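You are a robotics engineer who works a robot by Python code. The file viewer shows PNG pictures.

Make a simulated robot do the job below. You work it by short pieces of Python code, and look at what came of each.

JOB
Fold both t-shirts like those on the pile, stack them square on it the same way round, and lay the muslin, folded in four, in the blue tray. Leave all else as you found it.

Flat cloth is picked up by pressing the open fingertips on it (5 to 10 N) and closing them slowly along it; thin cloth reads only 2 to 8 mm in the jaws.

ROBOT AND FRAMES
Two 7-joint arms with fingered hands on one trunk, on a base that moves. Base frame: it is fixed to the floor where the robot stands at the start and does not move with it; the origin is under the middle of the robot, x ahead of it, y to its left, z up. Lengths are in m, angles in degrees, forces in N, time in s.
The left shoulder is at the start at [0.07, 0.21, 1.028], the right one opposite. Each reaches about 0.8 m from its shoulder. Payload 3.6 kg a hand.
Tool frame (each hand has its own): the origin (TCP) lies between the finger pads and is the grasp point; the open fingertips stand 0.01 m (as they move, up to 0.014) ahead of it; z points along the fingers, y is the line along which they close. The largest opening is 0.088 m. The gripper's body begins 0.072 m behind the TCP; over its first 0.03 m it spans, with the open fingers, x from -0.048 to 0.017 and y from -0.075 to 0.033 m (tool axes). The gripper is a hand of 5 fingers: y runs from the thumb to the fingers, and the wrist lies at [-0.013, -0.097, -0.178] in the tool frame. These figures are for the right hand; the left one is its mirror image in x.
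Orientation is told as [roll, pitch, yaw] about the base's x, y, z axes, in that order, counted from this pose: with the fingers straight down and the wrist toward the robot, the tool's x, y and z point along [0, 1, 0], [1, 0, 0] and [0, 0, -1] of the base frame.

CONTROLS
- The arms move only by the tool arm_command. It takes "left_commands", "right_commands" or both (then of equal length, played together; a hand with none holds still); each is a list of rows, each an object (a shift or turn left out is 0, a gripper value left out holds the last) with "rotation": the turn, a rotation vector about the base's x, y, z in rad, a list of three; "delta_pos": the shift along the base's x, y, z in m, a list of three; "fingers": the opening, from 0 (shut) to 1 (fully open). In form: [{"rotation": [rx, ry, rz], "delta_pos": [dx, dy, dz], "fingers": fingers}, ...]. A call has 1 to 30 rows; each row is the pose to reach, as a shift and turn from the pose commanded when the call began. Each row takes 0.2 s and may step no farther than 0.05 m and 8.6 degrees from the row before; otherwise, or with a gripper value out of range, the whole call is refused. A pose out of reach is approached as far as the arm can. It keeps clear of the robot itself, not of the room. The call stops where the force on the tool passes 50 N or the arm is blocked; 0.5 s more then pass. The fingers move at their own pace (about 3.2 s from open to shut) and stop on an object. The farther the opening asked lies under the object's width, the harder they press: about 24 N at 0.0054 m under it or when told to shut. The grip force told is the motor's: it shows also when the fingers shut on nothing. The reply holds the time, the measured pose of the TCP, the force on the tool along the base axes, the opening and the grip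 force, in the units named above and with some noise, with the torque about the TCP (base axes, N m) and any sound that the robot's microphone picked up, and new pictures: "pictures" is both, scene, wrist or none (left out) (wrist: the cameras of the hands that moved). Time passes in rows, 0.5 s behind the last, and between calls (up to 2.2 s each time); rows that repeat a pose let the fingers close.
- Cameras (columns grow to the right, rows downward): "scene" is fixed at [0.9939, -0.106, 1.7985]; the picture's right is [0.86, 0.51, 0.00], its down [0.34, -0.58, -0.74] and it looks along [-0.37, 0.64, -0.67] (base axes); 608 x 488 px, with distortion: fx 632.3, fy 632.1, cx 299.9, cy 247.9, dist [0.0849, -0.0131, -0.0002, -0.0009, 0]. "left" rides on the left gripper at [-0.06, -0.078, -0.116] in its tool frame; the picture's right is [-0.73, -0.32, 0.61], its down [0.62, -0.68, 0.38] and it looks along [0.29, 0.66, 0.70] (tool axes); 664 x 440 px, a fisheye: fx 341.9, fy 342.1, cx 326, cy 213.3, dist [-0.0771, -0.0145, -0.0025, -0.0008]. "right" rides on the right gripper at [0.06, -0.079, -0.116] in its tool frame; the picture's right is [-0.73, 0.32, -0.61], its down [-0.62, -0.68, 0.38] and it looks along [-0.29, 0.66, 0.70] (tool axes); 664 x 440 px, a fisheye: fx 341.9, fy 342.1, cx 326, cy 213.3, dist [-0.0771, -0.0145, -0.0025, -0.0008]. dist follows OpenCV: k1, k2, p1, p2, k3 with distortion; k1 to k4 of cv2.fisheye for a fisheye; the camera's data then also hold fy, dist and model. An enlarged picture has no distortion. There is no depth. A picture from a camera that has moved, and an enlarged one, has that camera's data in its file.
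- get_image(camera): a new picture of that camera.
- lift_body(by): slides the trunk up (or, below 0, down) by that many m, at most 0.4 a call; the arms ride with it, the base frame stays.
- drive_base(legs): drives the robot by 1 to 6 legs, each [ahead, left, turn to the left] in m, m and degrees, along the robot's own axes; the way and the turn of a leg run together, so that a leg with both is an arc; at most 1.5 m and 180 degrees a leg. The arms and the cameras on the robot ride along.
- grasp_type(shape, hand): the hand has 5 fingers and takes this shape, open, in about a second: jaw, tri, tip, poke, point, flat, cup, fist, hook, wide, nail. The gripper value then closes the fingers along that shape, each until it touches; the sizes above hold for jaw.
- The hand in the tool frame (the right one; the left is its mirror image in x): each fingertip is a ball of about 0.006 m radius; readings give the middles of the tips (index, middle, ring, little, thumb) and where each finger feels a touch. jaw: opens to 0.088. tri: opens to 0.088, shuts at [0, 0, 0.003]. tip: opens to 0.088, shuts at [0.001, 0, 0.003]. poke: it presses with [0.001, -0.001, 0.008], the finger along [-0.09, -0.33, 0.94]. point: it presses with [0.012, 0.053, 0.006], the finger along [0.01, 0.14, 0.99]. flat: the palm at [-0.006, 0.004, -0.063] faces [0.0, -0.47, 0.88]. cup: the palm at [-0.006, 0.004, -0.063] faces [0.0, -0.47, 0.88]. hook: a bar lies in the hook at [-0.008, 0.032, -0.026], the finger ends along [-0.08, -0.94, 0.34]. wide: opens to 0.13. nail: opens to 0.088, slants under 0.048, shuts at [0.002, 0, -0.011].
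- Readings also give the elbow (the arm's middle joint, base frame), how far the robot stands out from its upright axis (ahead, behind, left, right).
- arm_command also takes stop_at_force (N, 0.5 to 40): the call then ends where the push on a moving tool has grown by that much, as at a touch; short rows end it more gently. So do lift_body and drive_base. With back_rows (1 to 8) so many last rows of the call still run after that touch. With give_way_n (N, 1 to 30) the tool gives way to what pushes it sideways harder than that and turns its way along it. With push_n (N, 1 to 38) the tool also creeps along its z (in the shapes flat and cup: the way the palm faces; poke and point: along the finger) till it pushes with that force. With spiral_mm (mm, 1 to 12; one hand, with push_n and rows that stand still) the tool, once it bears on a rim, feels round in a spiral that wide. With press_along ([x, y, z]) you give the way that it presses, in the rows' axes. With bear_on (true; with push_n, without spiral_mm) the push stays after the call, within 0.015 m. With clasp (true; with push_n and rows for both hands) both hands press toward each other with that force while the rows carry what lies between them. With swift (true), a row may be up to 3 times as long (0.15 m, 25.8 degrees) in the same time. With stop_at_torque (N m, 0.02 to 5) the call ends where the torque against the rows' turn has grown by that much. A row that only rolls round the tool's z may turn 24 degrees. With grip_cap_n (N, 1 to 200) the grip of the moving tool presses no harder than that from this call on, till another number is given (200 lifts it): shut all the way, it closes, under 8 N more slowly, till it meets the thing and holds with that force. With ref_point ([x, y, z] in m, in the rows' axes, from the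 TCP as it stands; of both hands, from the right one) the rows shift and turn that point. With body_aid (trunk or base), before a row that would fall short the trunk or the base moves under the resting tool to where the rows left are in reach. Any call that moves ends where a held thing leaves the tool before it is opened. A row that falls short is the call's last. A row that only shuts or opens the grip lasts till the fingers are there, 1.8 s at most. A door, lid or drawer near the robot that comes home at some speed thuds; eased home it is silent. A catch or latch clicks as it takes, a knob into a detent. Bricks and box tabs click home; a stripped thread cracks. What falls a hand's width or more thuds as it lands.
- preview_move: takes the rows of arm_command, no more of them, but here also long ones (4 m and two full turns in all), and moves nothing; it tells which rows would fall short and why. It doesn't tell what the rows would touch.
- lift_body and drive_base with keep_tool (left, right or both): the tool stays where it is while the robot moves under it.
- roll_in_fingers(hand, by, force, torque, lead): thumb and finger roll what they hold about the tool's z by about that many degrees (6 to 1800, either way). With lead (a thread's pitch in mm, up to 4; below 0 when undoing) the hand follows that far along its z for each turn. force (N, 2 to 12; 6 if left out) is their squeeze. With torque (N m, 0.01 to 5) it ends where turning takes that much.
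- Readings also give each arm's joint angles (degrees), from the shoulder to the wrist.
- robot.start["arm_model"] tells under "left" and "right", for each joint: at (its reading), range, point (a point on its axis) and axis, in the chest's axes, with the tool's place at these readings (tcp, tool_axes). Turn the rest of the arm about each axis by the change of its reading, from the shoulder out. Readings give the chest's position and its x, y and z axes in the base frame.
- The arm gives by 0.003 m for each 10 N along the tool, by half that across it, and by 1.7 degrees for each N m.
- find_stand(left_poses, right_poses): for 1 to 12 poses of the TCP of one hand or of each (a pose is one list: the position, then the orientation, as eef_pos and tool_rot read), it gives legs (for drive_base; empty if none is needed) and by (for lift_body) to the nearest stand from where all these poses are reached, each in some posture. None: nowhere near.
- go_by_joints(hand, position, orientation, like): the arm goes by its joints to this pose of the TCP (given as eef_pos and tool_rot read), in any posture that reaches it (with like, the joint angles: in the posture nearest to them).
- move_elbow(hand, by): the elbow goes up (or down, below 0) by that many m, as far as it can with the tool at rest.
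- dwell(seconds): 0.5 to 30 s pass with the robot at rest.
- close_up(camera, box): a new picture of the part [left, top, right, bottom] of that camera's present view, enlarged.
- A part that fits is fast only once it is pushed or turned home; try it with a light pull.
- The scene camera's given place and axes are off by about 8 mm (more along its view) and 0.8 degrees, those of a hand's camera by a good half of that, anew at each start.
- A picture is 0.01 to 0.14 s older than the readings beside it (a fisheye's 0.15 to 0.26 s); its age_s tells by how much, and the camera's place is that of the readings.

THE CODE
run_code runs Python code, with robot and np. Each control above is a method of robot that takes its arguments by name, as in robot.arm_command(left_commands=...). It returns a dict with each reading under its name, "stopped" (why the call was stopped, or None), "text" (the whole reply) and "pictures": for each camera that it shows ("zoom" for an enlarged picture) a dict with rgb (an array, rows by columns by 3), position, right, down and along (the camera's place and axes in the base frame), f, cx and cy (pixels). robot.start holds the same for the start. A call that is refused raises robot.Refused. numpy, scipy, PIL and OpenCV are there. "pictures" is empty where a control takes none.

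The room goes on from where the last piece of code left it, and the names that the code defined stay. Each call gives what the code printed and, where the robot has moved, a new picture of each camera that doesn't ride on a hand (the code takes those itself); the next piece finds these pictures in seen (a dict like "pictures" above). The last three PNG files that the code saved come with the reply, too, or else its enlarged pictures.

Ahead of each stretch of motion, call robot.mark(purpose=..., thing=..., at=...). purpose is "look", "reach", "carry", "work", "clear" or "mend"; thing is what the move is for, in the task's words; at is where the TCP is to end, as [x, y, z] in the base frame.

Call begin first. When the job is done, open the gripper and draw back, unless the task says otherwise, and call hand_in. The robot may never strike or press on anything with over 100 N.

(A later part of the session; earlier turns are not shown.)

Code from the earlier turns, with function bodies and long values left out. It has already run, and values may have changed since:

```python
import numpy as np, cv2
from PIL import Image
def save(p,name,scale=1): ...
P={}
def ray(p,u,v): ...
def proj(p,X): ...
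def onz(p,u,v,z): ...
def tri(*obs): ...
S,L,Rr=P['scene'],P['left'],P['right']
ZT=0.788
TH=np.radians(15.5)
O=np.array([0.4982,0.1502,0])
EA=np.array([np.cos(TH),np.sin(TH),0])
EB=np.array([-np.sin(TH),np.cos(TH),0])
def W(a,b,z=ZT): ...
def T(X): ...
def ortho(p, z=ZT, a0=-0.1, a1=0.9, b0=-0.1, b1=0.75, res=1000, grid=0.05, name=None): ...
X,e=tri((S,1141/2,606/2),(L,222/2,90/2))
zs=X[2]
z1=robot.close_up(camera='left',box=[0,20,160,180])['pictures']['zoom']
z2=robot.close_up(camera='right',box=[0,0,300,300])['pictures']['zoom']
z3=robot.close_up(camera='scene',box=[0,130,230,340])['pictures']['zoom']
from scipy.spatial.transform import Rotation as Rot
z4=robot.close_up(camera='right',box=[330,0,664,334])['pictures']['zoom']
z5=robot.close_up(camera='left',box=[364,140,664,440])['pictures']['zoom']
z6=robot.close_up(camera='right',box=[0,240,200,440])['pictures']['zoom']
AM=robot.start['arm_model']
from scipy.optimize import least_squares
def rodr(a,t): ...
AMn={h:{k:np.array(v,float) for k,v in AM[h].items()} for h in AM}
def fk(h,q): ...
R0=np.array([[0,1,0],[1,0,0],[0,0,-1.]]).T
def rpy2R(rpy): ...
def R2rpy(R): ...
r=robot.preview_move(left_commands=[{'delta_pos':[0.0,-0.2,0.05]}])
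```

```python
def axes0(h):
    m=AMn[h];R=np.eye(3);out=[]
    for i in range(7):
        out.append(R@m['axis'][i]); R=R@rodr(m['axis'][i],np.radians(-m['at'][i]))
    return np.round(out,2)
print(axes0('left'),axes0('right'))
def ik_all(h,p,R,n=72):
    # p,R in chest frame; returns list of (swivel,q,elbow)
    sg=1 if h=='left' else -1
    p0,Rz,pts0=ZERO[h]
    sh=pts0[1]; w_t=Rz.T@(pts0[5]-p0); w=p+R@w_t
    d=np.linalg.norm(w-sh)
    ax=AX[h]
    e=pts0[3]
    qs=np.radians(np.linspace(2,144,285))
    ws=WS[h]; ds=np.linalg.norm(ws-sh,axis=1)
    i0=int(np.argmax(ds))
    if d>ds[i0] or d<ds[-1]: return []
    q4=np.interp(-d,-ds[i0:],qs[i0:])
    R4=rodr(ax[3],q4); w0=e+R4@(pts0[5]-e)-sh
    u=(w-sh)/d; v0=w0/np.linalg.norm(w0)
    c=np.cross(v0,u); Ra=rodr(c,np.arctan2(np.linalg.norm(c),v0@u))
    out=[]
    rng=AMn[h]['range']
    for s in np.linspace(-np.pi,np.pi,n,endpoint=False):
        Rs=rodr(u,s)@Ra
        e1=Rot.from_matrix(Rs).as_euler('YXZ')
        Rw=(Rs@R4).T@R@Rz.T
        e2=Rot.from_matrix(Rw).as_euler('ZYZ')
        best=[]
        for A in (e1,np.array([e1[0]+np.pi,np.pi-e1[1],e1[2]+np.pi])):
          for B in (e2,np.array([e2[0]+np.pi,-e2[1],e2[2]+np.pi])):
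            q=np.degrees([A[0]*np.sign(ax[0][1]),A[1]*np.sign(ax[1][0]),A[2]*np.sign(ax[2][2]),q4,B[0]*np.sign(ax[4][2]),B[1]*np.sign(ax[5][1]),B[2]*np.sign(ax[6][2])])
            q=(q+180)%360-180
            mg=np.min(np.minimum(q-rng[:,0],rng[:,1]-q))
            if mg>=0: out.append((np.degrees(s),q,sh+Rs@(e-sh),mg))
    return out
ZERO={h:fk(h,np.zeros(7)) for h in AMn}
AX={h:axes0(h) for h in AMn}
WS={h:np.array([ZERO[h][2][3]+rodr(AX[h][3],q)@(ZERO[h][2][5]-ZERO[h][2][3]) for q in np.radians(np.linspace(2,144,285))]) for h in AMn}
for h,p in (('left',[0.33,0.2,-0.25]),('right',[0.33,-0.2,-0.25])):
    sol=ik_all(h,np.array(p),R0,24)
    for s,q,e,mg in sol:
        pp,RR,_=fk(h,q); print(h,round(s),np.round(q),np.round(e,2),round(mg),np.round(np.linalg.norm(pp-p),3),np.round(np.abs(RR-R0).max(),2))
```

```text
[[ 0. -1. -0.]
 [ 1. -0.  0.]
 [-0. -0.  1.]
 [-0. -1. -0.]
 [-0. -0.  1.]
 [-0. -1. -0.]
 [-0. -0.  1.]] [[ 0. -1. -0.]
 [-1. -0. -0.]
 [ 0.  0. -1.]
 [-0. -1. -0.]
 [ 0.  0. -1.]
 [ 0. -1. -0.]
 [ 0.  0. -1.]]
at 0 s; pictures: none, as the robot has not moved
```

```python
for h in ('left','right'):
    p,R,pts=fk(h,AMn[h]['at'])
    for s,q,e,mg in ik_all(h,p,R,72): print(h,round(s),np.round(q),np.round(e,2),round(mg))
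for z in (0.0,-0.1,-0.2,-0.3,-0.4):
    print(z,[len(ik_all('left',np.array([x,0.2,z]),R0,36)) for x in (0.2,0.3,0.4,0.5,0.6,0.65)])
```

```text
left -180 [ 168.    6.  127.  127. -111.  -37. -108.] [0.15 0.26 0.29] 2
left -180 [168.   6. 127. 127.  69.  37.  72.] [0.15 0.26 0.29] 2
left -175 [ 164.    3.  125.  127. -107.  -41. -110.] [0.17 0.25 0.29] 6
left -175 [164.   3. 125. 127.  73.  41.  70.] [0.17 0.25 0.29] 6
left -170 [ 161.    1.  123.  127. -104.  -46. -112.] [0.18 0.24 0.28] 9
left -170 [161.   1. 123. 127.  76.  46.  68.] [0.18 0.24 0.28] 9
left -165 [ 157.   -1.  121.  127. -101.  -50. -113.] [0.2  0.23 0.28] 13
left -165 [157.  -1. 121. 127.  79.  50.  67.] [0.2  0.23 0.28] 13
left -160 [ 153.   -4.  118.  127.  -98.  -55. -114.] [0.22 0.22 0.27] 17
left -160 [153.  -4. 118. 127.  82.  55.  66.] [0.22 0.22 0.27] 17
left -155 [ 149.   -5.  115.  127.  -96.  -59. -115.] [0.24 0.21 0.26] 17
left -155 [149.  -5. 115. 127.  84.  59.  65.] [0.24 0.21 0.26] 17
left -150 [ 145.   -7.  112.  127.  -94.  -64. -115.] [0.25 0.2  0.25] 16
left -150 [145.  -7. 112. 127.  86.  64.  65.] [0.25 0.2  0.25] 16
left -145 [ 141.   -9.  109.  127.  -91.  -68. -115.] [0.27 0.19 0.23] 13
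left -145 [141.  -9. 109. 127.  89.  68.  65.] [0.27 0.19 0.23] 13
left -140 [ 137.  -10.  106.  127.  -89.  -73. -115.] [0.28 0.18 0.22] 8
left -140 [137. -10. 106. 127.  91.  73.  65.] [0.28 0.18 0.22] 8
left -135 [ 133.  -11.  103.  127.  -87.  -77. -115.] [0.3  0.18 0.2 ] 4
left -135 [133. -11. 103. 127.  93.  77.  65.] [0.3  0.18 0.2 ] 4
left 65 [114. 109. -89. 127.  87. -78.  18.] [ 0.    0.51 -0.03] 3
left 65 [ 114.  109.  -89.  127.  -93.   78. -162.] [ 0.    0.51 -0.03] 3
left 70 [100. 109. -79. 127.  89. -74.  18.] [-0.    0.51 -0.01] 7
left 70 [ 100.  109.  -79.  127.  -91.   74. -162.] [-0.    0.51 -0.01] 7
left 75 [ 88. 110. -69. 127.  91. -69.  18.] [-0.01  0.51  0.01] 12
left 75 [  88.  110.  -69.  127.  -89.   69. -162.] [-0.01  0.51  0.01] 10
left 80 [ 77. 112. -62. 127.  93. -65.  18.] [-0.02  0.5   0.04] 16
left 80 [  77.  112.  -62.  127.  -87.   65. -162.] [-0.02  0.5   0.04] 10
left 85 [ 68. 114. -55. 127.  95. -60.  18.] [-0.02  0.5   0.06] 17
left 85 [  68.  114.  -55.  127.  -85.   60. -162.] [-0.02  0.5   0.06] 10
left 90 [ 60. 117. -51. 127.  97. -55.  17.] [-0.03  0.49  0.08] 17
left 90 [  60.  117.  -51.  127.  -83.   55. -163.] [-0.03  0.49  0.08] 9
left 95 [ 53. 120. -47. 127. 100. -51.  16.] [-0.03  0.48  0.1 ] 17
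left 95 [  53.  120.  -47.  127.  -80.   51. -164.] [-0.03  0.48  0.1 ] 8
left 100 [ 47. 123. -44. 127. 103. -47.  15.] [-0.03  0.48  0.12] 17
left 100 [  47.  123.  -44.  127.  -77.   47. -165.] [-0.03  0.48  0.12] 7
left 105 [ 41. 126. -42. 127. 106. -42.  14.] [-0.02  0.47  0.14] 17
left 105 [  41.  126.  -42.  127.  -74.   42. -166.] [-0.02  0.47  0.14] 6
left 110 [ 37. 130. -41. 127. 110. -38.  11.] [-0.02  0.46  0.16] 17
left 110 [  37.  130.  -41.  127.  -70.   38. -169.] [-0.02  0.46  0.16] 3
left 115 [ 32. 133. -40. 127. 114. -34.   8.] [-0.02  0.45  0.18] 14
left 115 [  32.  133.  -40.  127.  -66.   34. -172.] [-0.02  0.45  0.18] 0
left 120 [ 28. 136. -40. 127. 120. -29.   4.] [-0.01  0.43  0.2 ] 11
left 125 [ 25. 140. -40. 127. 127. -26.  -1.] [-0.    0.42  0.21] 7
left 130 [ 21. 143. -40. 127. 135. -22.  -8.] [0.01 0.41 0.23] 4
left 130 [ 21. 143. -40. 127. -45.  22. 172.] [0.01 0.41 0.23] 0
left 135 [ 18. 146. -40. 127. 147. -19. -18.] [0.02 0.39 0.24] 1
left 135 [ 18. 146. -40. 127. -33.  19. 162.] [0.02 0.39 0.24] 1
right -180 [ 163.   -7. -134.  105.  128.  -42.   79.] [ 0.18 -0.15  0.28] 7
right -180 [ 163.   -7. -134.  105.  -52.   42. -101.] [ 0.18 -0.15  0.28] 7
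right -175 [ 160.   -4. -131.  105.  123.  -45.   83.] [ 0.19 -0.17  0.28] 10
right -175 [ 160.   -4. -131.  105.  -57.   45.  -97.] [ 0.19 -0.17  0.28] 10
right -170 [ 157.   -2. -128.  105.  118.  -49.   85.] [ 0.2  -0.18  0.27] 13
right -170 [ 157.   -2. -128.  105.  -62.   49.  -95.] [ 0.2  -0.18  0.27] 13
right -165 [ 154.    0. -125.  105.  113.  -52.   88.] [ 0.22 -0.19  0.27] 16
right -165 [ 154.    0. -125.  105.  -67.   52.  -92.] [ 0.22 -0.19  0.27] 16
right -160 [ 151.    2. -122.  105.  109.  -56.   89.] [ 0.23 -0.2   0.26] 19
right -160 [ 151.    2. -122.  105.  -71.   56.  -91.] [ 0.23 -0.2   0.26] 19
right -155 [ 148.    4. -119.  105.  106.  -60.   91.] [ 0.24 -0.21  0.25] 21
right -155 [ 148.    4. -119.  105.  -74.   60.  -89.] [ 0.24 -0.21  0.25] 21
right -150 [ 144.    6. -115.  105.  102.  -64.   92.] [ 0.26 -0.22  0.24] 17
right -150 [ 144.    6. -115.  105.  -78.   64.  -88.] [ 0.26 -0.22  0.24] 17
right -145 [ 141.    8. -112.  105.   99.  -68.   93.] [ 0.27 -0.23  0.23] 13
right -145 [ 141.    8. -112.  105.  -81.   68.  -87.] [ 0.27 -0.23  0.23] 13
right -140 [ 137.    9. -108.  105.   96.  -72.   93.] [ 0.28 -0.23  0.22] 9
right -140 [ 137.    9. -108.  105.  -84.   72.  -87.] [ 0.28 -0.23  0.22] 9
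right -135 [ 133.   10. -104.  105.   93.  -76.   94.] [ 0.3  -0.24  0.2 ] 5
right -135 [ 133.   10. -104.  105.  -87.   76.  -86.] [ 0.3  -0.24  0.2 ] 5
right -130 [ 129.   11. -100.  105.   90.  -80.   94.] [ 0.31 -0.24  0.19] 1
right -130 [ 129.   11. -100.  105.  -90.   80.  -86.] [ 0.31 -0.24  0.19] 1
right 170 [ 169.  -13. -140.  105.  141.  -36.   70.] [ 0.15 -0.13  0.28] 1
right 170 [ 169.  -13. -140.  105.  -39.   36. -110.] [ 0.15 -0.13  0.28] 1
right 175 [ 166.  -10. -137.  105.  134.  -39.   75.] [ 0.16 -0.14  0.28] 4
right 175 [ 166.  -10. -137.  105.  -46.   39. -105.] [ 0.16 -0.14  0.28] 4
0.0 [0, 0, 14, 16, 16, 18]
-0.1 [0, 0, 14, 18, 18, 16]
-0.2 [0, 0, 0, 18, 18, 16]
-0.3 [0, 0, 14, 18, 20, 29]
-0.4 [0, 15, 15, 26, 27, 34]
at 0 s; pictures: none, as the robot has not moved
```

```python
zR=robot.close_up(camera='right',box=[0,0,300,300])['pictures']['zoom']; zL=robot.close_up(camera='left',box=[364,140,664,440])['pictures']['zoom']
def ona(p,u,v,a):
    o,d=ray(p,u,v); t=(a-(o-O)@EA)/(d@EA); return T(o+t*d)
def onb(p,u,v,b):
    o,d=ray(p,u,v); t=(b-(o-O)@EB)/(d@EB); return T(o+t*d)
print('beam2',[ona(zR,u,v,0.62) for u,v in [(348,40),(337,66),(480,272),(470,278)]])
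print('beam3',[ona(zR,u,v,0.62) for u,v in [(590,215),(612,210)]])
print('beam1',[ona(zR,u,v,0.62) for u,v in [(293,180),(287,195),(400,290)]])
X,e=tri((zR,336,133),(zL,266,183)); print('bottle cap',T(X),e)
X,e=tri((zR,339,62),(zL,228,186)); print('beam2 end',T(X),e)
print('maroon',[T(onz(zR,u,v,z)) for u,v in [(470,477),(540,660)] for z in (0.4,0.7)])
print('wood shelf',[T(onz(zL,u,v,0.05)) for u,v in [(458,193),(660,175)]])
# stand -> chest frame
def chest_of(st):
    a,b,ph,z=st; c,s=np.cos(np.radians(ph)),np.sin(np.radians(ph))
    return np.array([a,b,z]),np.array([[c,-s,0],[s,c,0],[0,0,1]])
def Rt(yaw,pitch=0,roll=0):
    # tool orientation in the table frame: yaw 90 = facing the wall; pitch>0: fingertips back toward wrist side
    return Rot.from_euler('xyz',[roll,pitch,yaw],degrees=True).as_matrix()@R0
def sols(h,st,p,R,n=36):
    c,Rc=chest_of(st)
    return [(s,q,c+Rc@e,mg) for s,q,e,mg in ik_all(h,Rc.T@(np.array(p)-c),Rc.T@R,n)]
def summ(h,st,p,R):
    so=[x for x in sols(h,st,p,R,72) if x[1][5]<0 and x[1][1]<90]
    if not so: return 'none'
    b=max(so,key=lambda x:x[3]); lo=min(so,key=lambda x:x[2][2])
    return 'n%d best q%s e%s mg%d | low q%s e%s'%(len(so),np.round(b[1]).astype(int),np.round(b[2],2),b[3],np.round(lo[1]).astype(int),np.round(lo[2],2))
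for st in [(0.28,-0.22,90,1.25),(0.25,-0.25,85,1.2)]:
    print(st)
    for h,p in [('right',(0.47,0.06,0.8)),('right',(0.47,0.2,0.9)),('right',(0.47,0.45,0.8)),('left',(0.22,0.125,0.8)),('left',(0.22,0.395,0.8)),('left',(0.1,0.1,0.83))]:
        print(h,p,summ(h,st,p,Rt(90)))
```

```text
beam2 [array([0.62  , 0.0974, 1.1534]), array([0.62  , 0.0987, 1.1149]), array([ 0.62  , -0.7852,  1.1441]), array([ 0.62  , -0.7909,  1.1024])]
beam3 [array([ 0.62  , -0.7832,  1.4492]), array([ 0.62  , -0.811 ,  1.4911])]
beam1 [array([0.62  , 0.095 , 0.8562]), array([0.62  , 0.0949, 0.8019]), array([ 0.62  , -0.6114,  0.8261])]
bottle cap [0.7119 0.0398 1.0185] [0.0055, 0.0055]
beam2 end [0.8785 0.1276 1.1131] [0.0089, 0.0089]
maroon [array([-0.282 , -2.1458,  0.4   ]), array([-0.2184, -1.25  ,  0.7   ]), array([-1.1894, -2.4644,  0.4   ]), array([-0.7482, -1.436 ,  0.7   ])]
wood shelf [array([ 0.7298, -1.0291,  0.05  ]), array([-0.0612, -0.9808,  0.05  ])]
(0.28, -0.22, 90, 1.25)
right (0.47, 0.06, 0.8) n31 best q[  6  60 -71 132 -15 -69  86] e[ 0.74 -0.12  1.08] mg11 | low q[-40   4  -4 132  -4 -55   7] e[ 0.51 -0.33  1.  ]
right (0.47, 0.2, 0.9) n15 best q[  88   55 -126  130   21  -64  102] e[0.73 0.04 1.22] mg14 | low q[ 10  45 -35 130  15 -80  51] e[ 0.7  -0.09  1.03]
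right (0.47, 0.45, 0.8) n55 best q[  66   21 -100   46   53  -31   52] e[0.58 0.12 1.12] mg43 | low q[ 39  -1   0  46  -1 -48   1] e[0.49 0.07 1.03]
left (0.22, 0.125, 0.8) n20 best q[-23  -4 -24 119 -26 -64  21] e[ 0.11 -0.25  0.96] mg16 | low q[-15  10 -36 119 -23 -71  38] e[ 0.03 -0.21  0.95]
left (0.22, 0.395, 0.8) n34 best q[  67   14 -106   62   36  -45   80] e[0.02 0.13 1.12] mg35 | low q[ 28  -9 -13  62 -13 -56  19] e[0.13 0.02 1.  ]
left (0.1, 0.1, 0.83) n30 best q[-32 -10   1 134  -3 -65  -8] e[ 0.12 -0.29  0.98] mg10 | low q[-31   4  -6 134  -4 -66   7] e[ 0.05 -0.29  0.97]
(0.25, -0.25, 85, 1.2)
right (0.47, 0.06, 0.8) n30 best q[  79   56 -138  136   -1  -68  112] e[ 0.72 -0.04  1.14] mg7 | low q[-29   0   0 136   4 -71  -5] e[ 0.46 -0.32  0.92]
right (0.47, 0.2, 0.9) n13 best q[  98   53 -124  125   35  -57   90] e[ 0.71 -0.02  1.21] mg18 | low q[ 33  50 -48 125  29 -80  53] e[ 0.7  -0.09  1.03]
right (0.47, 0.45, 0.8) n58 best q[  75    7 -123   25  102  -26   22] e[0.51 0.09 1.1 ] mg22 | low q[ 56  -2  -4  25   3 -44  -2] e[0.48 0.07 1.05]
left (0.22, 0.125, 0.8) n11 best q[-20 -14 -22 124 -30 -72  15] e[ 0.12 -0.24  0.91] mg8 | low q[-12   2 -31 124 -25 -81  32] e[ 0.05 -0.2   0.9 ]
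left (0.22, 0.395, 0.8) n34 best q[  76   17 -112   64   46  -47   82] e[0.01 0.13 1.12] mg33 | low q[ 33  -8 -12  64 -12 -64  21] e[0.11 0.02 0.96]
left (0.1, 0.1, 0.83) n15 best q[-26 -15   0 140 -10 -76  -7] e[ 0.12 -0.27  0.92] mg3 | low q[-25   3  -8 140  -8 -79  12] e[ 0.02 -0.27  0.91]
at 0 s; pictures: 019_zoom.png, 020_zoom.png
```

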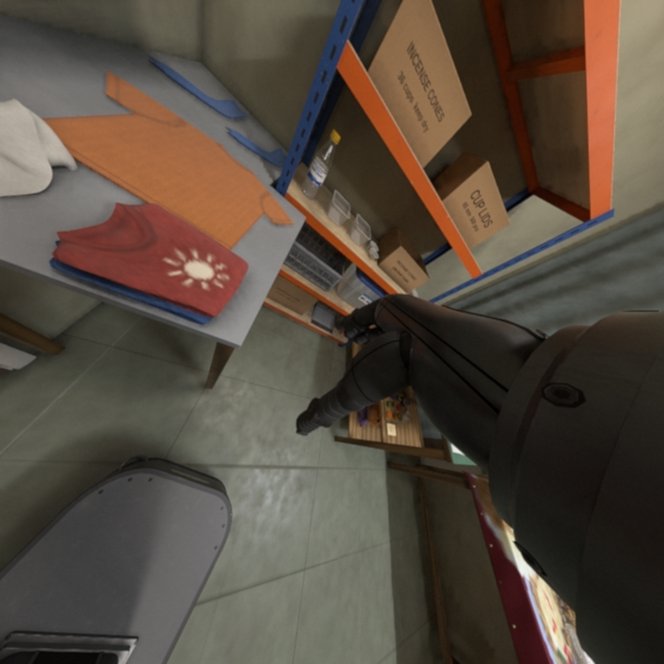

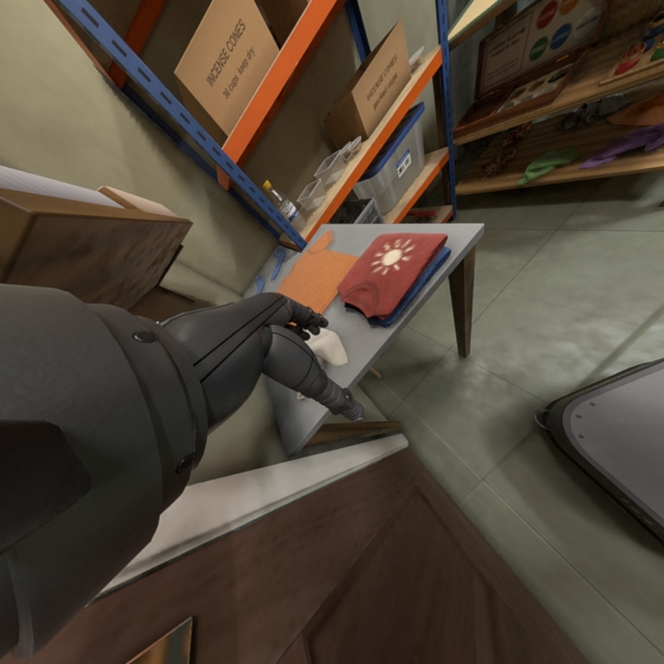

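```python
def lowsol(h,st,p,R,amax=0.53):
    so=[x for x in sols(h,st,p,R,72) if x[1][5]<0 and x[1][1]<90 and (h=='left' or x[2][0]<amax) and abs(x[1][2])<100]
    if not so: return None
    return max(so,key=lambda x:x[3])
for st in [(0.27,-0.22,90,1.30),(0.27,-0.22,90,1.38),(0.25,-0.24,85,1.33)]:
    print(st)
    for h,p,y in [('right',(0.47,0.06,0.8),90),('right',(0.47,0.18,0.91),90),('right',(0.47,0.3,0.81),90),('right',(0.47,0.45,0.8),90),('right',(0.47,0.34,0.91),90),('right',(0.42,0.24,0.98),110),('right',(0.16,0.15,1.06),110),('left',(0.22,0.125,0.8),90),('left',(0.22,0.18,0.85),90),('left',(0.22,0.395,0.8),90),('left',(0.03,0.15,1.06),70)]:
        s=lowsol(h,st,p,Rt(y)); print(' ',h,p,None if s is None else (np.round(s[1]).astype(int),np.round(s[2],2),round(s[3])))
```

```text
(0.27, -0.22, 90, 1.3)
  right (0.47, 0.06, 0.8) (array([-39,   9,  -5, 122,  -4, -46,  12]), array([ 0.53, -0.32,  1.04]), 22)
  right (0.47, 0.18, 0.91) (array([-12, -17,  10, 128,  -4, -77, -19]), array([ 0.4 , -0.18,  1.01]), 4)
  right (0.47, 0.3, 0.81) (array([  7,   7,  -7,  87,   3, -57,   8]), array([ 0.51, -0.09,  1.  ]), 24)
  right (0.47, 0.45, 0.8) (array([ 58,  10, -95,  21,  68, -22,  29]), array([0.51, 0.11, 1.14]), 19)
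  right (0.47, 0.34, 0.91) (array([ 18, -14,  14,  95,  -9, -72, -16]), array([ 0.41, -0.03,  1.02]), 9)
  right (0.42, 0.24, 0.98) None
  right (0.16, 0.15, 1.06) None
  left (0.22, 0.125, 0.8) (array([-19,   1, -29, 108, -27, -59,  33]), array([ 0.07, -0.23,  1.  ]), 22)
  left (0.22, 0.18, 0.85) (array([-13,  -7, -22, 111, -23, -66,  20]), array([ 0.11, -0.19,  1.  ]), 15)
  left (0.22, 0.395, 0.8) (array([ 55,   8, -91,  46,  27, -41,  70]), array([0.05, 0.1 , 1.12]), 31)
  left (0.03, 0.15, 1.06) None
(0.27, -0.22, 90, 1.38)
  right (0.47, 0.06, 0.8) (array([-34,   8,  -6, 103,  -6, -33,  15]), array([ 0.52, -0.3 ,  1.11]), 31)
  right (0.47, 0.18, 0.91) (array([-16,   8,  -6, 114,   1, -61,  10]), array([ 0.52, -0.21,  1.08]), 20)
  right (0.47, 0.3, 0.81) (array([ 10,   8, -13,  68,   2, -40,  13]), array([ 0.52, -0.07,  1.08]), 31)
  right (0.47, 0.45, 0.8) None
  right (0.47, 0.34, 0.91) (array([ 15,  10, -12,  82,   5, -58,  12]), array([ 0.53, -0.05,  1.09]), 23)
  right (0.42, 0.24, 0.98) (array([  0,   7,  -8, 113,  13, -76,  -9]), array([ 0.51, -0.12,  1.07]), 5)
  right (0.16, 0.15, 1.06) None
  left (0.22, 0.125, 0.8) (array([-12,   7, -37,  90, -30, -49,  52]), array([ 0.04, -0.19,  1.08]), 30)
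  left (0.22, 0.18, 0.85) (array([ -8,   2, -29,  95, -23, -55,  36]), array([ 0.07, -0.17,  1.07]), 25)
  left (0.22, 0.395, 0.8) None
  left (0.03, 0.15, 1.06) (array([-16,  41,   1, 138,  37, -75,  11]), array([-0.14, -0.19,  1.15]), 6)
(0.25, -0.24, 85, 1.33)
  right (0.47, 0.06, 0.8) (array([-29,  12,  -9, 112,   0, -44,  11]), array([ 0.52, -0.32,  1.05]), 32)
  right (0.47, 0.18, 0.91) (array([ -6,  12, -10, 116,   5, -71,   9]), array([ 0.52, -0.2 ,  1.03]), 10)
  right (0.47, 0.3, 0.81) (array([ 17,  12, -22,  71,   8, -47,  15]), array([ 0.53, -0.08,  1.05]), 34)
  right (0.47, 0.45, 0.8) None
  right (0.47, 0.34, 0.91) (array([ 24,  10, -17,  80,   9, -64,  11]), array([ 0.52, -0.05,  1.06]), 17)
  right (0.42, 0.24, 0.98) None
  right (0.16, 0.15, 1.06) None
  left (0.22, 0.125, 0.8) (array([-15,   3, -30, 100, -29, -57,  43]), array([ 0.04, -0.21,  1.03]), 24)
  left (0.22, 0.18, 0.85) (array([ -9,  -4, -22, 103, -24, -63,  29]), array([ 0.08, -0.18,  1.02]), 18)
  left (0.22, 0.395, 0.8) (array([ 53,   2, -91,  27,  31, -32,  67]), array([0.09, 0.09, 1.15]), 25)
  left (0.03, 0.15, 1.06) (array([-13,  52,   4, 143,  42, -78,  24]), array([-0.2 , -0.15,  1.14]), 1)
at 0 s; pictures: none, as the robot has not moved
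```

```python
ST=dict(robot.start)
def upd(r):
    for k,v in r.items():
        if k not in('pictures',): ST[k]=v
    return r
def stand():
    x,y,h=ST['robot x, y, heading']; t=T([x,y,0]); return (t[0],t[1],h-15.5,ST['chest position'][2])
def leg_to(s,g):
    d=np.array(g[:2])-np.array(s[:2]); ph=np.radians(s[2]); dth=np.radians(g[2]-s[2])
    loc=np.array([[np.cos(ph),np.sin(ph)],[-np.sin(ph),np.cos(ph)]])@d
    if abs(dth)<1e-6: v=loc
    else:
        V=np.array([[np.sin(dth),-(1-np.cos(dth))],[1-np.cos(dth),np.sin(dth)]])/dth
        v=np.linalg.solve(V,loc)
    return [float(v[0]),float(v[1]),float(np.degrees(dth))]
RT=Rot.from_euler('z',TH).as_matrix()
def Wp(p): return W(p[0],p[1],p[2])
def show(r=None):
    if r is not None: print('stopped:',r.get('stopped'),'t',r.get('clock'))
    for h in('left','right'):
        R=RT.T@rpy2R(ST[h+'_tool_rot'])
        print(h,T(ST[h+'_eef_pos']),np.round(R2rpy(R),1),'F',np.round(RT.T@np.array(ST[h+'_force']),1),'w',ST[h+'_grip_width'],'g',ST[h+'_finger_force'],'elb',np.round(T(ST[h+'_elbow']),2),'q',np.round(ST[h+'_joint angles']).astype(int))
    print('stand',np.round(stand(),3),'out',ST['stands out'])
robot.mark(purpose='reach',thing='orange t-shirt',at=list(W(0.47,0.06,0.93)))
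lg=leg_to(stand(),(-0.36,-0.40,15)); print(lg)
r=upd(robot.drive_base(legs=[lg])); show(r)
r=upd(robot.lift_body(by=0.30)); show(r); print(r['text'])
```

```text
[0.16220817994518497, -0.393837906949075, 30.5]
stopped: None t 3.0
left [-0.1268  0.124   0.9412] [-0.1  0.1 15.6] F [-0.1  0.1 -0.2] w 0.0877 g 0.1 elb [-0.49  0.1   0.99] q [-58  71  85 126  85 -81  18]
right [ 0.0564 -0.2125  1.005 ] [ 0.2  0.1 15.7] F [-0.7 -0.  -0.4] w 0.0877 g 0.1 elb [-0.04 -0.54  1.26] q [ 141    7 -112  104   99  -67   93]
stand [-0.36  -0.396 15.7    1.028] out [0.51, 0.27, 0.57, 0.28]
stopped: None t 7.1
left [-0.1271  0.1251  1.2405] [-0.1  0.1 15.6] F [-0.1  0.2 -0.3] w 0.0877 g 0.2 elb [-0.49  0.1   1.29] q [-59  71  85 127  85 -81  18]
right [ 0.0568 -0.2121  1.3042] [ 0.1  0.1 15.7] F [-0.1 -0.5 -0.2] w 0.0877 g 0.1 elb [-0.04 -0.54  1.56] q [ 141    7 -113  105   99  -66   93]
stand [-0.36  -0.396 15.7    1.328] out [0.52, 0.27, 0.57, 0.28]
clock: 7.1
left_eef_pos: [0.3423, 0.2368, 1.2405]
left_tool_rot: [-0.1, 0.1, 31.1]
left_force: [-0.2, 0.2, -0.3]
left_wrist_torque: [-0.02, -0.06, -0.03]
left_grip_width: 0.0877
left_finger_force: 0.2
left_shape: jaw
left_fingertips: [[-0.0058, 0.0487, 0.0019], [0.0093, 0.0507, 0.0024], [0.0238, 0.0502, 0.0004], [0.0366, 0.0484, -0.0164], [0.0003, -0.0503, 0.0008]]
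left_joint angles: [-58.6, 71.3, 85.1, 126.6, 85.4, -80.7, 18.2]
left_elbow: [0.002, 0.116, 1.29]
right_eef_pos: [0.6096, -0.039, 1.3042]
right_tool_rot: [0.1, 0.1, 31.2]
right_force: [0.0, -0.5, -0.2]
right_wrist_torque: [0.06, -0.01, 0.03]
right_grip_width: 0.0877
right_finger_force: 0.1
right_shape: jaw
right_fingertips: [[0.005, 0.0491, 0.0019], [-0.0089, 0.05, 0.0027], [-0.0233, 0.0501, 0.0005], [-0.0355, 0.0479, -0.0159], [-0.0003, -0.0497, 0.0008]]
right_joint angles: [141.3, 7.3, -112.7, 104.7, 99.3, -66.5, 92.7]
right_elbow: [0.605, -0.376, 1.562]
trunk travel left (down, up): [-0.864, 0.076]
robot x, y, heading: [0.257, -0.3281, 31.2]
stands out: [0.52, 0.27, 0.57, 0.28]
chest position: [0.2577, -0.323, 1.3284]
chest axes: [[0.8556, 0.5177, -0.0016], [-0.5177, 0.8556, -0.0017], [0.0004, 0.0023, 1.0]]
at 7 s; pictures: scene
```

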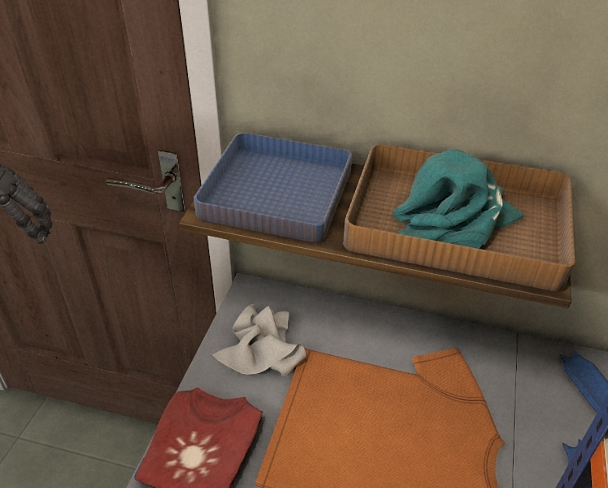

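```python
L2=robot.close_up(camera='left',box=[0,0,300,300])['pictures']['zoom']; save(L2,'z1.png')
R2=robot.close_up(camera='right',box=[0,0,300,300])['pictures']['zoom']; save(R2,'z2.png')
def cur_to_base(pc,Rc_):
    c,Rc=chest_of(stand()); return Wp(c+Rc@np.array(pc)), R2rpy(RT@Rc@Rc_)
for h,pc in (('right',(0.32,-0.19,-0.42)),('left',(0.35,0.06,-0.42))):
    so=[x for x in ik_all(h,np.array(pc),R0,72) if x[1][5]<0 and x[1][1]<90 and abs(x[1][2])<100]
    so=sorted(so,key=lambda x:abs(x[1][1]-8)); q=so[0][1]
    p,rpy=cur_to_base(pc,R0); print(h,np.round(q),T(p),rpy)
    path=[T(cur_to_base(fk(h,np.array(ST[h+'_joint angles'])*(1-t)+q*t)[0],R0)[0]) for t in np.linspace(0,1,7)]; print(np.round(path,2))
    globals()['goal_'+h]=(p,rpy,q)
```

```text
right [-31.   9.  -6. 134.  -3. -66.  12.] [-7.000e-04 -4.927e-01  9.084e-01] [ 0.   0.  31.2]
[[ 0.05 -0.22  1.31]
 [-0.03 -0.16  1.23]
 [-0.09 -0.13  1.21]
 [-0.07 -0.12  1.22]
 [ 0.01 -0.17  1.16]
 [ 0.05 -0.29  1.04]
 [-0.   -0.49  0.91]]
left [-15.   7. -33. 124. -22. -76.  33.] [-0.0395 -0.2439  0.9084] [ 0.   0.  31.2]
[[-0.13  0.12  1.24]
 [-0.17  0.16  1.14]
 [-0.2   0.15  1.04]
 [-0.2   0.1   0.94]
 [-0.17  0.    0.88]
 [-0.11 -0.12  0.86]
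 [-0.04 -0.24  0.91]]
at 7 s; pictures: z1.png, z2.png
```

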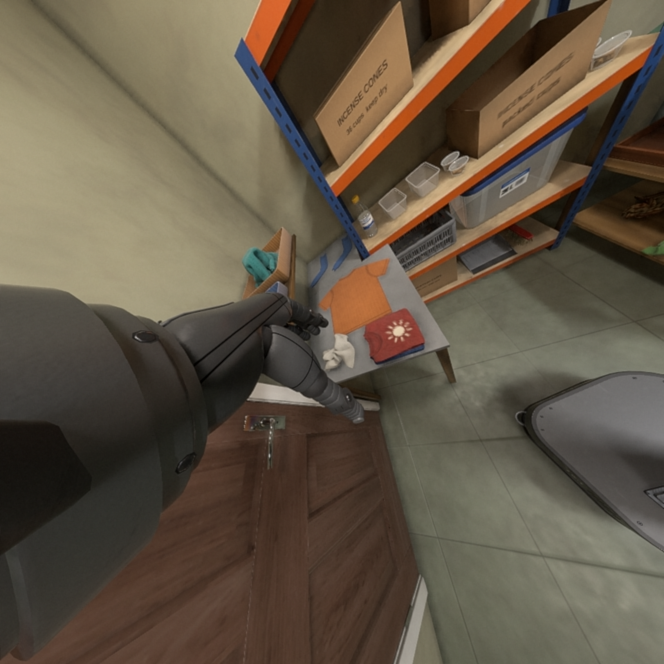

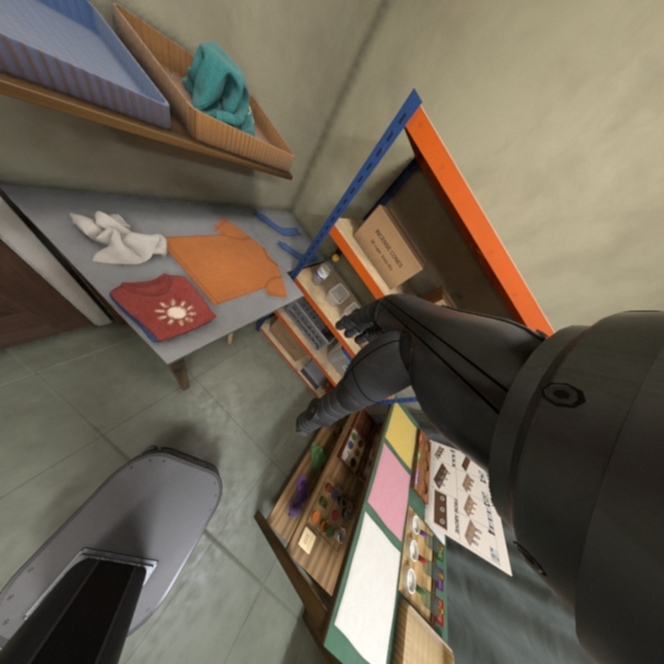

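```python
def look(cam,X,half=40):
    p=robot.get_image(camera=cam)['pictures'][cam]
    u,v=proj(p,X); H_,W_=p['rgb'].shape[:2]
    box=[max(0,int(u-half)),max(0,int(v-half)),min(W_,int(u+half)),min(H_,int(v+half))]
    return robot.close_up(camera=cam,box=box)['pictures']['zoom']
try:
    TL=look('left',W(0.44,0.47,1.18),35); save(TL,'z1.png')
except Exception as e: print(e)
try:
    TR=robot.close_up(camera='right',box=[60,0,200,100])['pictures']['zoom']; save(TR,'z2.png')
except Exception as e: print(e)
for h in ('right','left'):
    p,rpy,q=globals()['goal_'+h]
    robot.mark(purpose='reach',thing='orange t-shirt',at=list(map(float,p)))
    try:
        r=upd(robot.go_by_joints(hand=h,position=list(map(float,p)),orientation=list(map(float,rpy)),like=list(map(float,q)))); show(r)
    except robot.Refused as e: print(h,'refused',e); break
```

```text
stopped: None t 11.8
left [-0.1272  0.1246  1.2412] [-0.1  0.1 15.6] F [ 0.2  0.  -0.2] w 0.0877 g 0.1 elb [-0.49  0.1   1.29] q [-59  72  85 126  86 -81  18]
right [-4.000e-04 -4.921e-01  9.086e-01] [ 0.   0.1 15.5] F [-1.2 -0.2 -0.5] w 0.0877 g 0.1 elb [-0.35 -0.66  1.06] q [-32   9  -6 134  -2 -66  12]
stand [-0.36  -0.396 15.7    1.328] out [0.43, 0.27, 0.57, 0.31]
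stopped: None t 15.4
left [-0.0399 -0.2436  0.9083] [-0.2  0.  15.8] F [ 0.1  0.2 -0.2] w 0.0877 g 0.0 elb [-0.41 -0.17  1.03] q [-16   6 -33 124 -23 -76  32]
right [-1.000e-04 -4.930e-01  9.084e-01] [ 0.1  0.1 15.5] F [-0.6 -0.4 -0.3] w 0.0877 g 0.1 elb [-0.35 -0.66  1.05] q [-32   9  -6 134  -2 -66  12]
stand [-0.36  -0.396 15.7    1.328] out [0.41, 0.27, 0.3, 0.31]
at 15 s; pictures: scene, z1.png, z2.png
```

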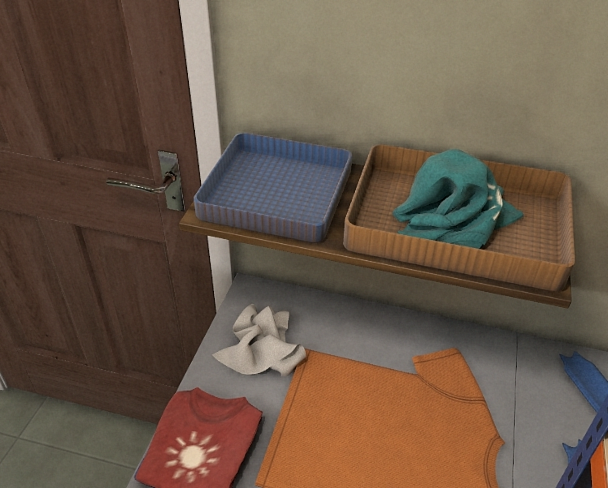

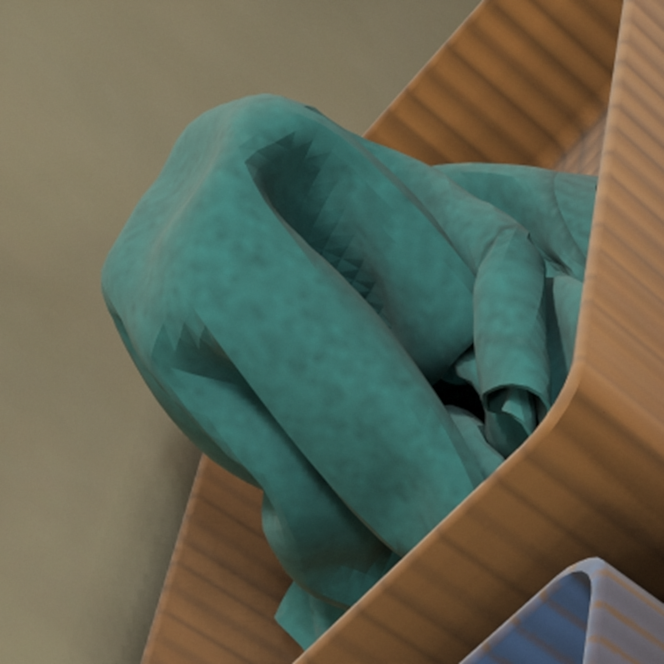

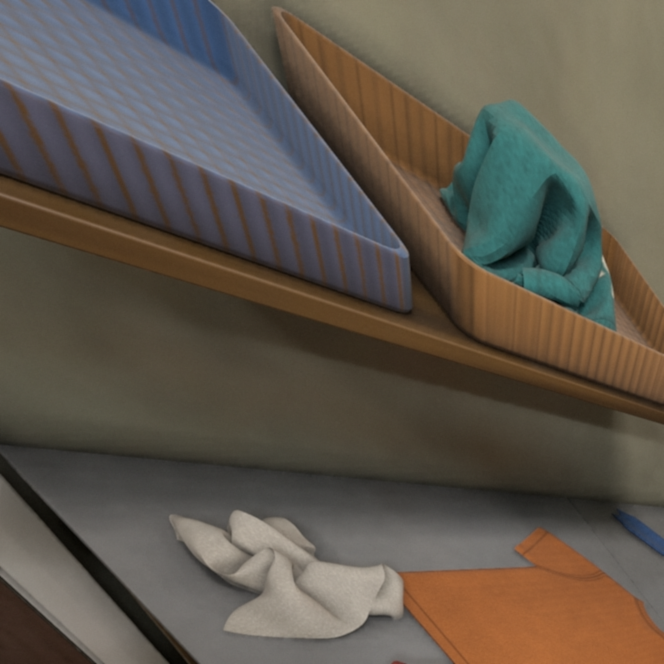

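```python
print('wood',[T(onz(R2,u,v,0.0)) for u,v in [(257,515),(320,432)]], [onb(R2,u,v,-0.95) for u,v in [(328,660),(392,405)]])
s0=stand(); g1=(-0.04,-0.38,58); g2=(0.25,-0.36,88); g3=(0.25,-0.23,88)
legs=[leg_to(s0,g1),leg_to(g1,g2),leg_to(g2,g3)]
print(legs)
wood=T(onz(R2,257,515,0.0))
if wood[1]<-0.82:
    robot.mark(purpose='reach',thing='orange t-shirt',at=list(W(0.45,0.08,0.91)))
    r=upd(robot.drive_base(legs=legs)); show(r)
```

```text
wood [array([-0.1454, -0.8964,  0.    ]), array([ 0.4744, -0.9793,  0.    ])] [array([-0.1831, -0.95  ,  0.7446]), array([ 0.7047, -0.95  ,  0.7176])]
[[0.27226332999152325, -0.18295433635119795, 42.3], [0.10511047454500322, -0.2746070916353117, 29.999999999999996], [0.12992080751248242, 0.004536934571325139, 0.0]]
stopped: None t 20.8
left [0.2016 0.125  0.9077] [-0.2  0.  88.3] F [-0.1  0.1 -0.2] w 0.0877 g 0.1 elb [ 0.02 -0.21  1.03] q [-16   6 -33 124 -23 -76  32]
right [0.4516 0.0878 0.9077] [ 0.1  0.1 88. ] F [ 0.8 -0.8 -0.8] w 0.0877 g 0.1 elb [ 0.5  -0.3   1.05] q [-32   9  -6 134  -2 -66  12]
stand [ 0.25  -0.228 87.9    1.328] out [0.41, 0.27, 0.3, 0.31]
at 21 s; pictures: scene
```

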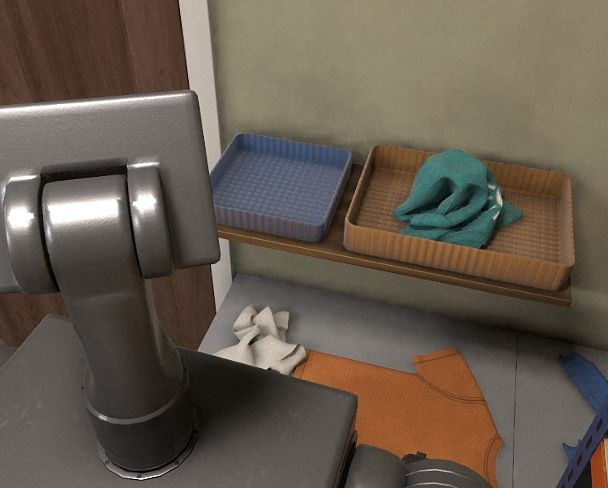

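```python
def wide(cam):
    return robot.close_up(camera=cam,box=[100,0,540,440])['pictures']['zoom']
def both(names=('left.png','right.png'),sc=1.6):
    out=[]
    for c,n in zip(('left','right'),names):
        p=robot.get_image(camera=c)['pictures'][c]; out.append(p)
        if n: save(p,n,sc)
    return out
L,Rr=both()
i1=ortho(L,a0=-0.05,a1=0.65,b0=-0.05,b1=0.6); i2=ortho(Rr,a0=-0.05,a1=0.65,b0=-0.05,b1=0.6)
def hcat(ims,name):
    w=sum(i.width for i in ims);h=max(i.height for i in ims);o=Image.new('RGB',(w,h));x=0
    for i in ims:o.paste(i,(x,0));x+=i.width
    o.save(name)
hcat([i1,i2],'o1.png')
```

```text
at 21 s; pictures: left.png, right.png, o1.png
```

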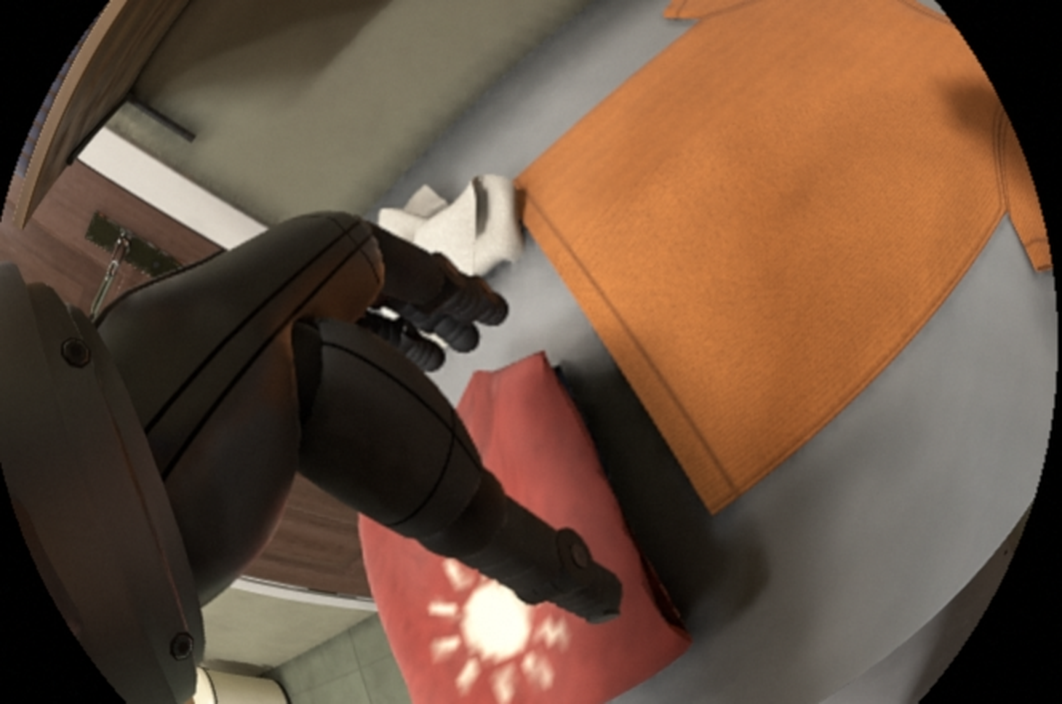

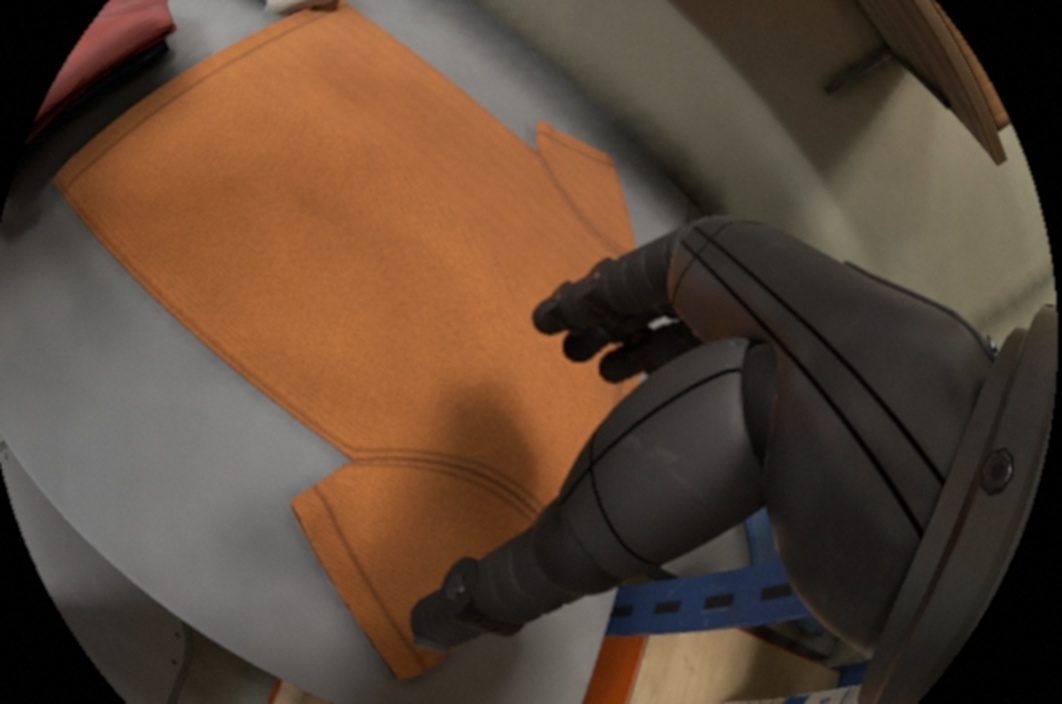

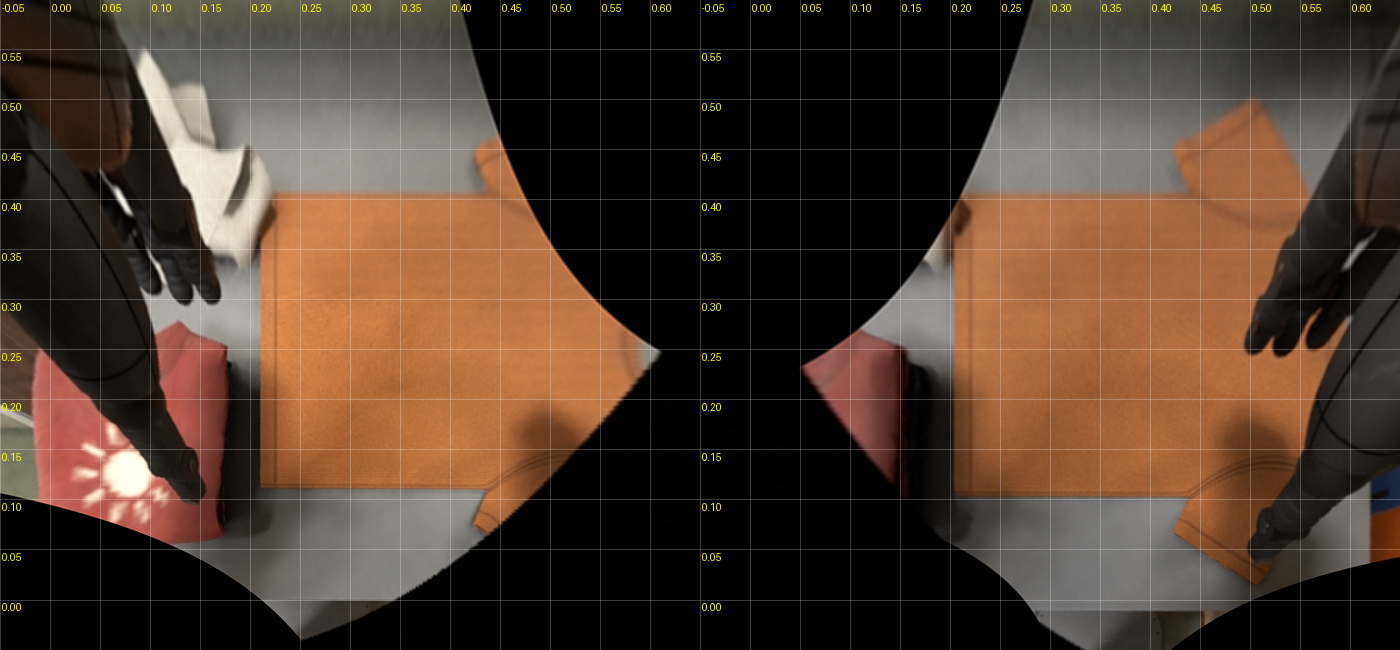

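```python
L1,R1=L,Rr
OBS=[]
def addobs(cam,p,sc,d):
    for k,(u,v) in d.items(): OBS.append((cam,p,k,(u+0.5)/sc-0.5,(v+0.5)/sc-0.5))
addobs('left',L1,1.6,dict(hemN=(712,514),pitN=(1006,212),slNlo=(1036,269),pitF=(698,19),slFlo=(665,16),sun=(496,622),redR=(544,351)))
addobs('right',R1,1.6,dict(hemN=(54,180),pitN=(354,461),slNlo=(292,503),slNup=(400,680),pitF=(536,148),slFlo=(538,122),slFup=(612,160)))
addobs('scene',P['scene'],2,dict(pitF=(834,748),slFlo=(825,713),slFup=(913,695),hemN=(511,968),sun=(385,912),redR=(490,794),redL=(395,775),tW=(472,547),mus=(425,711),shelf=(1141,606)))
addobs('left',P['left'],2,dict(pitN=(627,96),slNlo=(656,70),slNup=(648,39),sun=(882,139),tN=(1108,102),tF=(612,24),redR=(690,293),redL=(803,363),mus=(718,556),shelf=(222,90)))
addobs('right',P['right'],2,dict(pitN=(417,17),slNlo=(447,37),slNup=(511,29),sun=(208,218),tN=(297,480),tF=(556,8),redR=(114,105)))
addobs('left',L2,1,dict(tN=(449,343),sun=(398,331),slNup=(390,259)))
addobs('right',R2,1,dict(tN=(166,363),sun=(177,313),hemN=(217,304),slFup=(225,218),slNup=(287,295),shelf=(294,175)))
flat=['hemN','pitN','slNlo','slNup','pitF','slFlo','slFup']
CAL={c:np.zeros(6) for c in('left','right','scene')}
def corr(p,x):
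    M=np.array([p['right'],p['down'],p['along']],float).T
    q=dict(p); q['position']=np.array(p['position'])+M@x[:3]
    M2=M@Rot.from_rotvec(x[3:]).as_matrix(); q['right'],q['down'],q['along']=M2.T
    return q
def solve_cal(zprior=None):
    keys=sorted({o[2] for o in OBS})
    X0=np.array([tri(*[(o[1],o[3],o[4]) for o in OBS if o[2]==k])[0] if sum(o[2]==k for o in OBS)>1 else None for k in keys])
    cams=['left','right','scene']
    def res(x):
        r=[];X=x[19:].reshape(-1,3)
        for c,p,k,u,v in OBS:
            i=cams.index(c); r+=list((proj(corr(p,x[6*i:6*i+6]),X[keys.index(k)])-[u,v])/0.9)
        for i,c in enumerate(cams):
            s=(0.006,0.012) if c=='scene' else (0.003,0.007)
            r+=list(x[6*i:6*i+3]/s[0])+list(x[6*i+3:6*i+6]/s[1])
        for k in keys:
            if k in flat: r.append((X[keys.index(k)][2]-x[18]-0.002)/0.001)
            if k in('tN','tF','tW'): r.append((X[keys.index(k)][2]-x[18])/0.0015)
        if zprior: r.append((x[18]-zprior)/0.0007)
        return np.array(r)
    s=least_squares(res,np.r_[np.zeros(18),ZT,X0.ravel()],loss='soft_l1',x_scale=0.01)
    for i,c in enumerate(cams): CAL[c]=s.x[6*i:6*i+6]; print(c,np.round(CAL[c][:3]*1000,1),np.round(np.degrees(CAL[c][3:]),2))
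    print('z',s.x[18],'rms',np.sqrt(np.mean(s.fun[:2*len(OBS)]**2)))
    for k,X in zip(keys,s.x[19:].reshape(-1,3)): print(k,T(X))
    return s
s=solve_cal()
def pic(cam): return corr(robot.get_image(camera=cam)['pictures'][cam],CAL[cam])
def zoom(cam,box): return corr(robot.close_up(camera=cam,box=box)['pictures']['zoom'],CAL[cam])
i1=ortho(corr(L1,CAL['left']),a0=-0.05,a1=0.65,b0=-0.05,b1=0.6,z=s.x[18]+0.002); i2=ortho(corr(R1,CAL['right']),a0=-0.05,a1=0.65,b0=-0.05,b1=0.6,z=s.x[18]+0.002)
hcat([i1,i2],'o1.png')
i1=ortho(corr(P['scene'],CAL['scene']),a0=-0.05,a1=0.25,b0=0,b1=0.3,z=0.82,res=1600); i2=ortho(corr(P['left'],CAL['left']),a0=-0.05,a1=0.25,b0=0,b1=0.3,z=0.82,res=1600); i3=ortho(corr(P['right'],CAL['right']),a0=-0.05,a1=0.25,b0=0,b1=0.3,z=0.82,res=1600)
hcat([i1,i2,i3],'o2.png')
```

```text
Traceback (most recent call last):
  File "code17", line 41, in <module>
    s=solve_cal()
  File "code17", line 22, in solve_cal
    X0=np.array([tri(*[(o[1],o[3],o[4]) for o in OBS if o[2]==k])[0] if sum(o[2]==k for o in OBS)>1 else None for k in keys])
ValueError: setting an array element with a sequence. The requested array has an inhomogeneous shape after 1 dimensions. The detected shape was (15,) + inhomogeneous part.
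at 21 s; pictures: none, as the robot has not moved
```

```python
OBS=[o for o in OBS if o[2]!='tW']
s=solve_cal()
def pic(cam): return corr(robot.get_image(camera=cam)['pictures'][cam],CAL[cam])
def zoom(cam,box): return corr(robot.close_up(camera=cam,box=box)['pictures']['zoom'],CAL[cam])
i1=ortho(corr(L1,CAL['left']),a0=-0.05,a1=0.65,b0=-0.05,b1=0.6,z=s.x[18]+0.002); i2=ortho(corr(R1,CAL['right']),a0=-0.05,a1=0.65,b0=-0.05,b1=0.6,z=s.x[18]+0.002)
hcat([i1,i2],'o1.png')
i1=ortho(corr(P['scene'],CAL['scene']),a0=-0.05,a1=0.25,b0=0,b1=0.3,z=0.82,res=1600); i2=ortho(corr(P['left'],CAL['left']),a0=-0.05,a1=0.25,b0=0,b1=0.3,z=0.82,res=1600); i3=ortho(corr(P['right'],CAL['right']),a0=-0.05,a1=0.25,b0=0,b1=0.3,z=0.82,res=1600)
hcat([i1,i2,i3],'o2.png')
```

```text
left [-0.   2.  -3.9] [-0.19 -0.2  -0.06]
right [-0.4 -2.3  7.5] [-0.24  0.08 -0.07]
scene [ 0.   0.4 -3.9] [-0.08 -0.02 -1.09]
z 0.7821228474263469 rms 2.701158924018719
hemN [0.2085 0.111  0.784 ]
mus [0.0397 0.3441 0.7827]
pitF [0.4386 0.4148 0.7841]
pitN [0.441  0.1088 0.7833]
redL [0.0509 0.2456 0.8117]
redR [0.1729 0.2476 0.7899]
shelf [0.6254 0.3346 1.1253]
slFlo [0.4265 0.4527 0.7842]
slFup [0.5092 0.4999 0.7842]
slNlo [0.4254 0.0732 0.7851]
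slNup [0.5064 0.0219 0.7838]
sun [0.0971 0.1132 0.8163]
tF [ 6.202e-01 -4.000e-04  7.822e-01]
tN [ 0.0025 -0.0027  0.7825]
at 21 s; pictures: o1.png, o2.png
```

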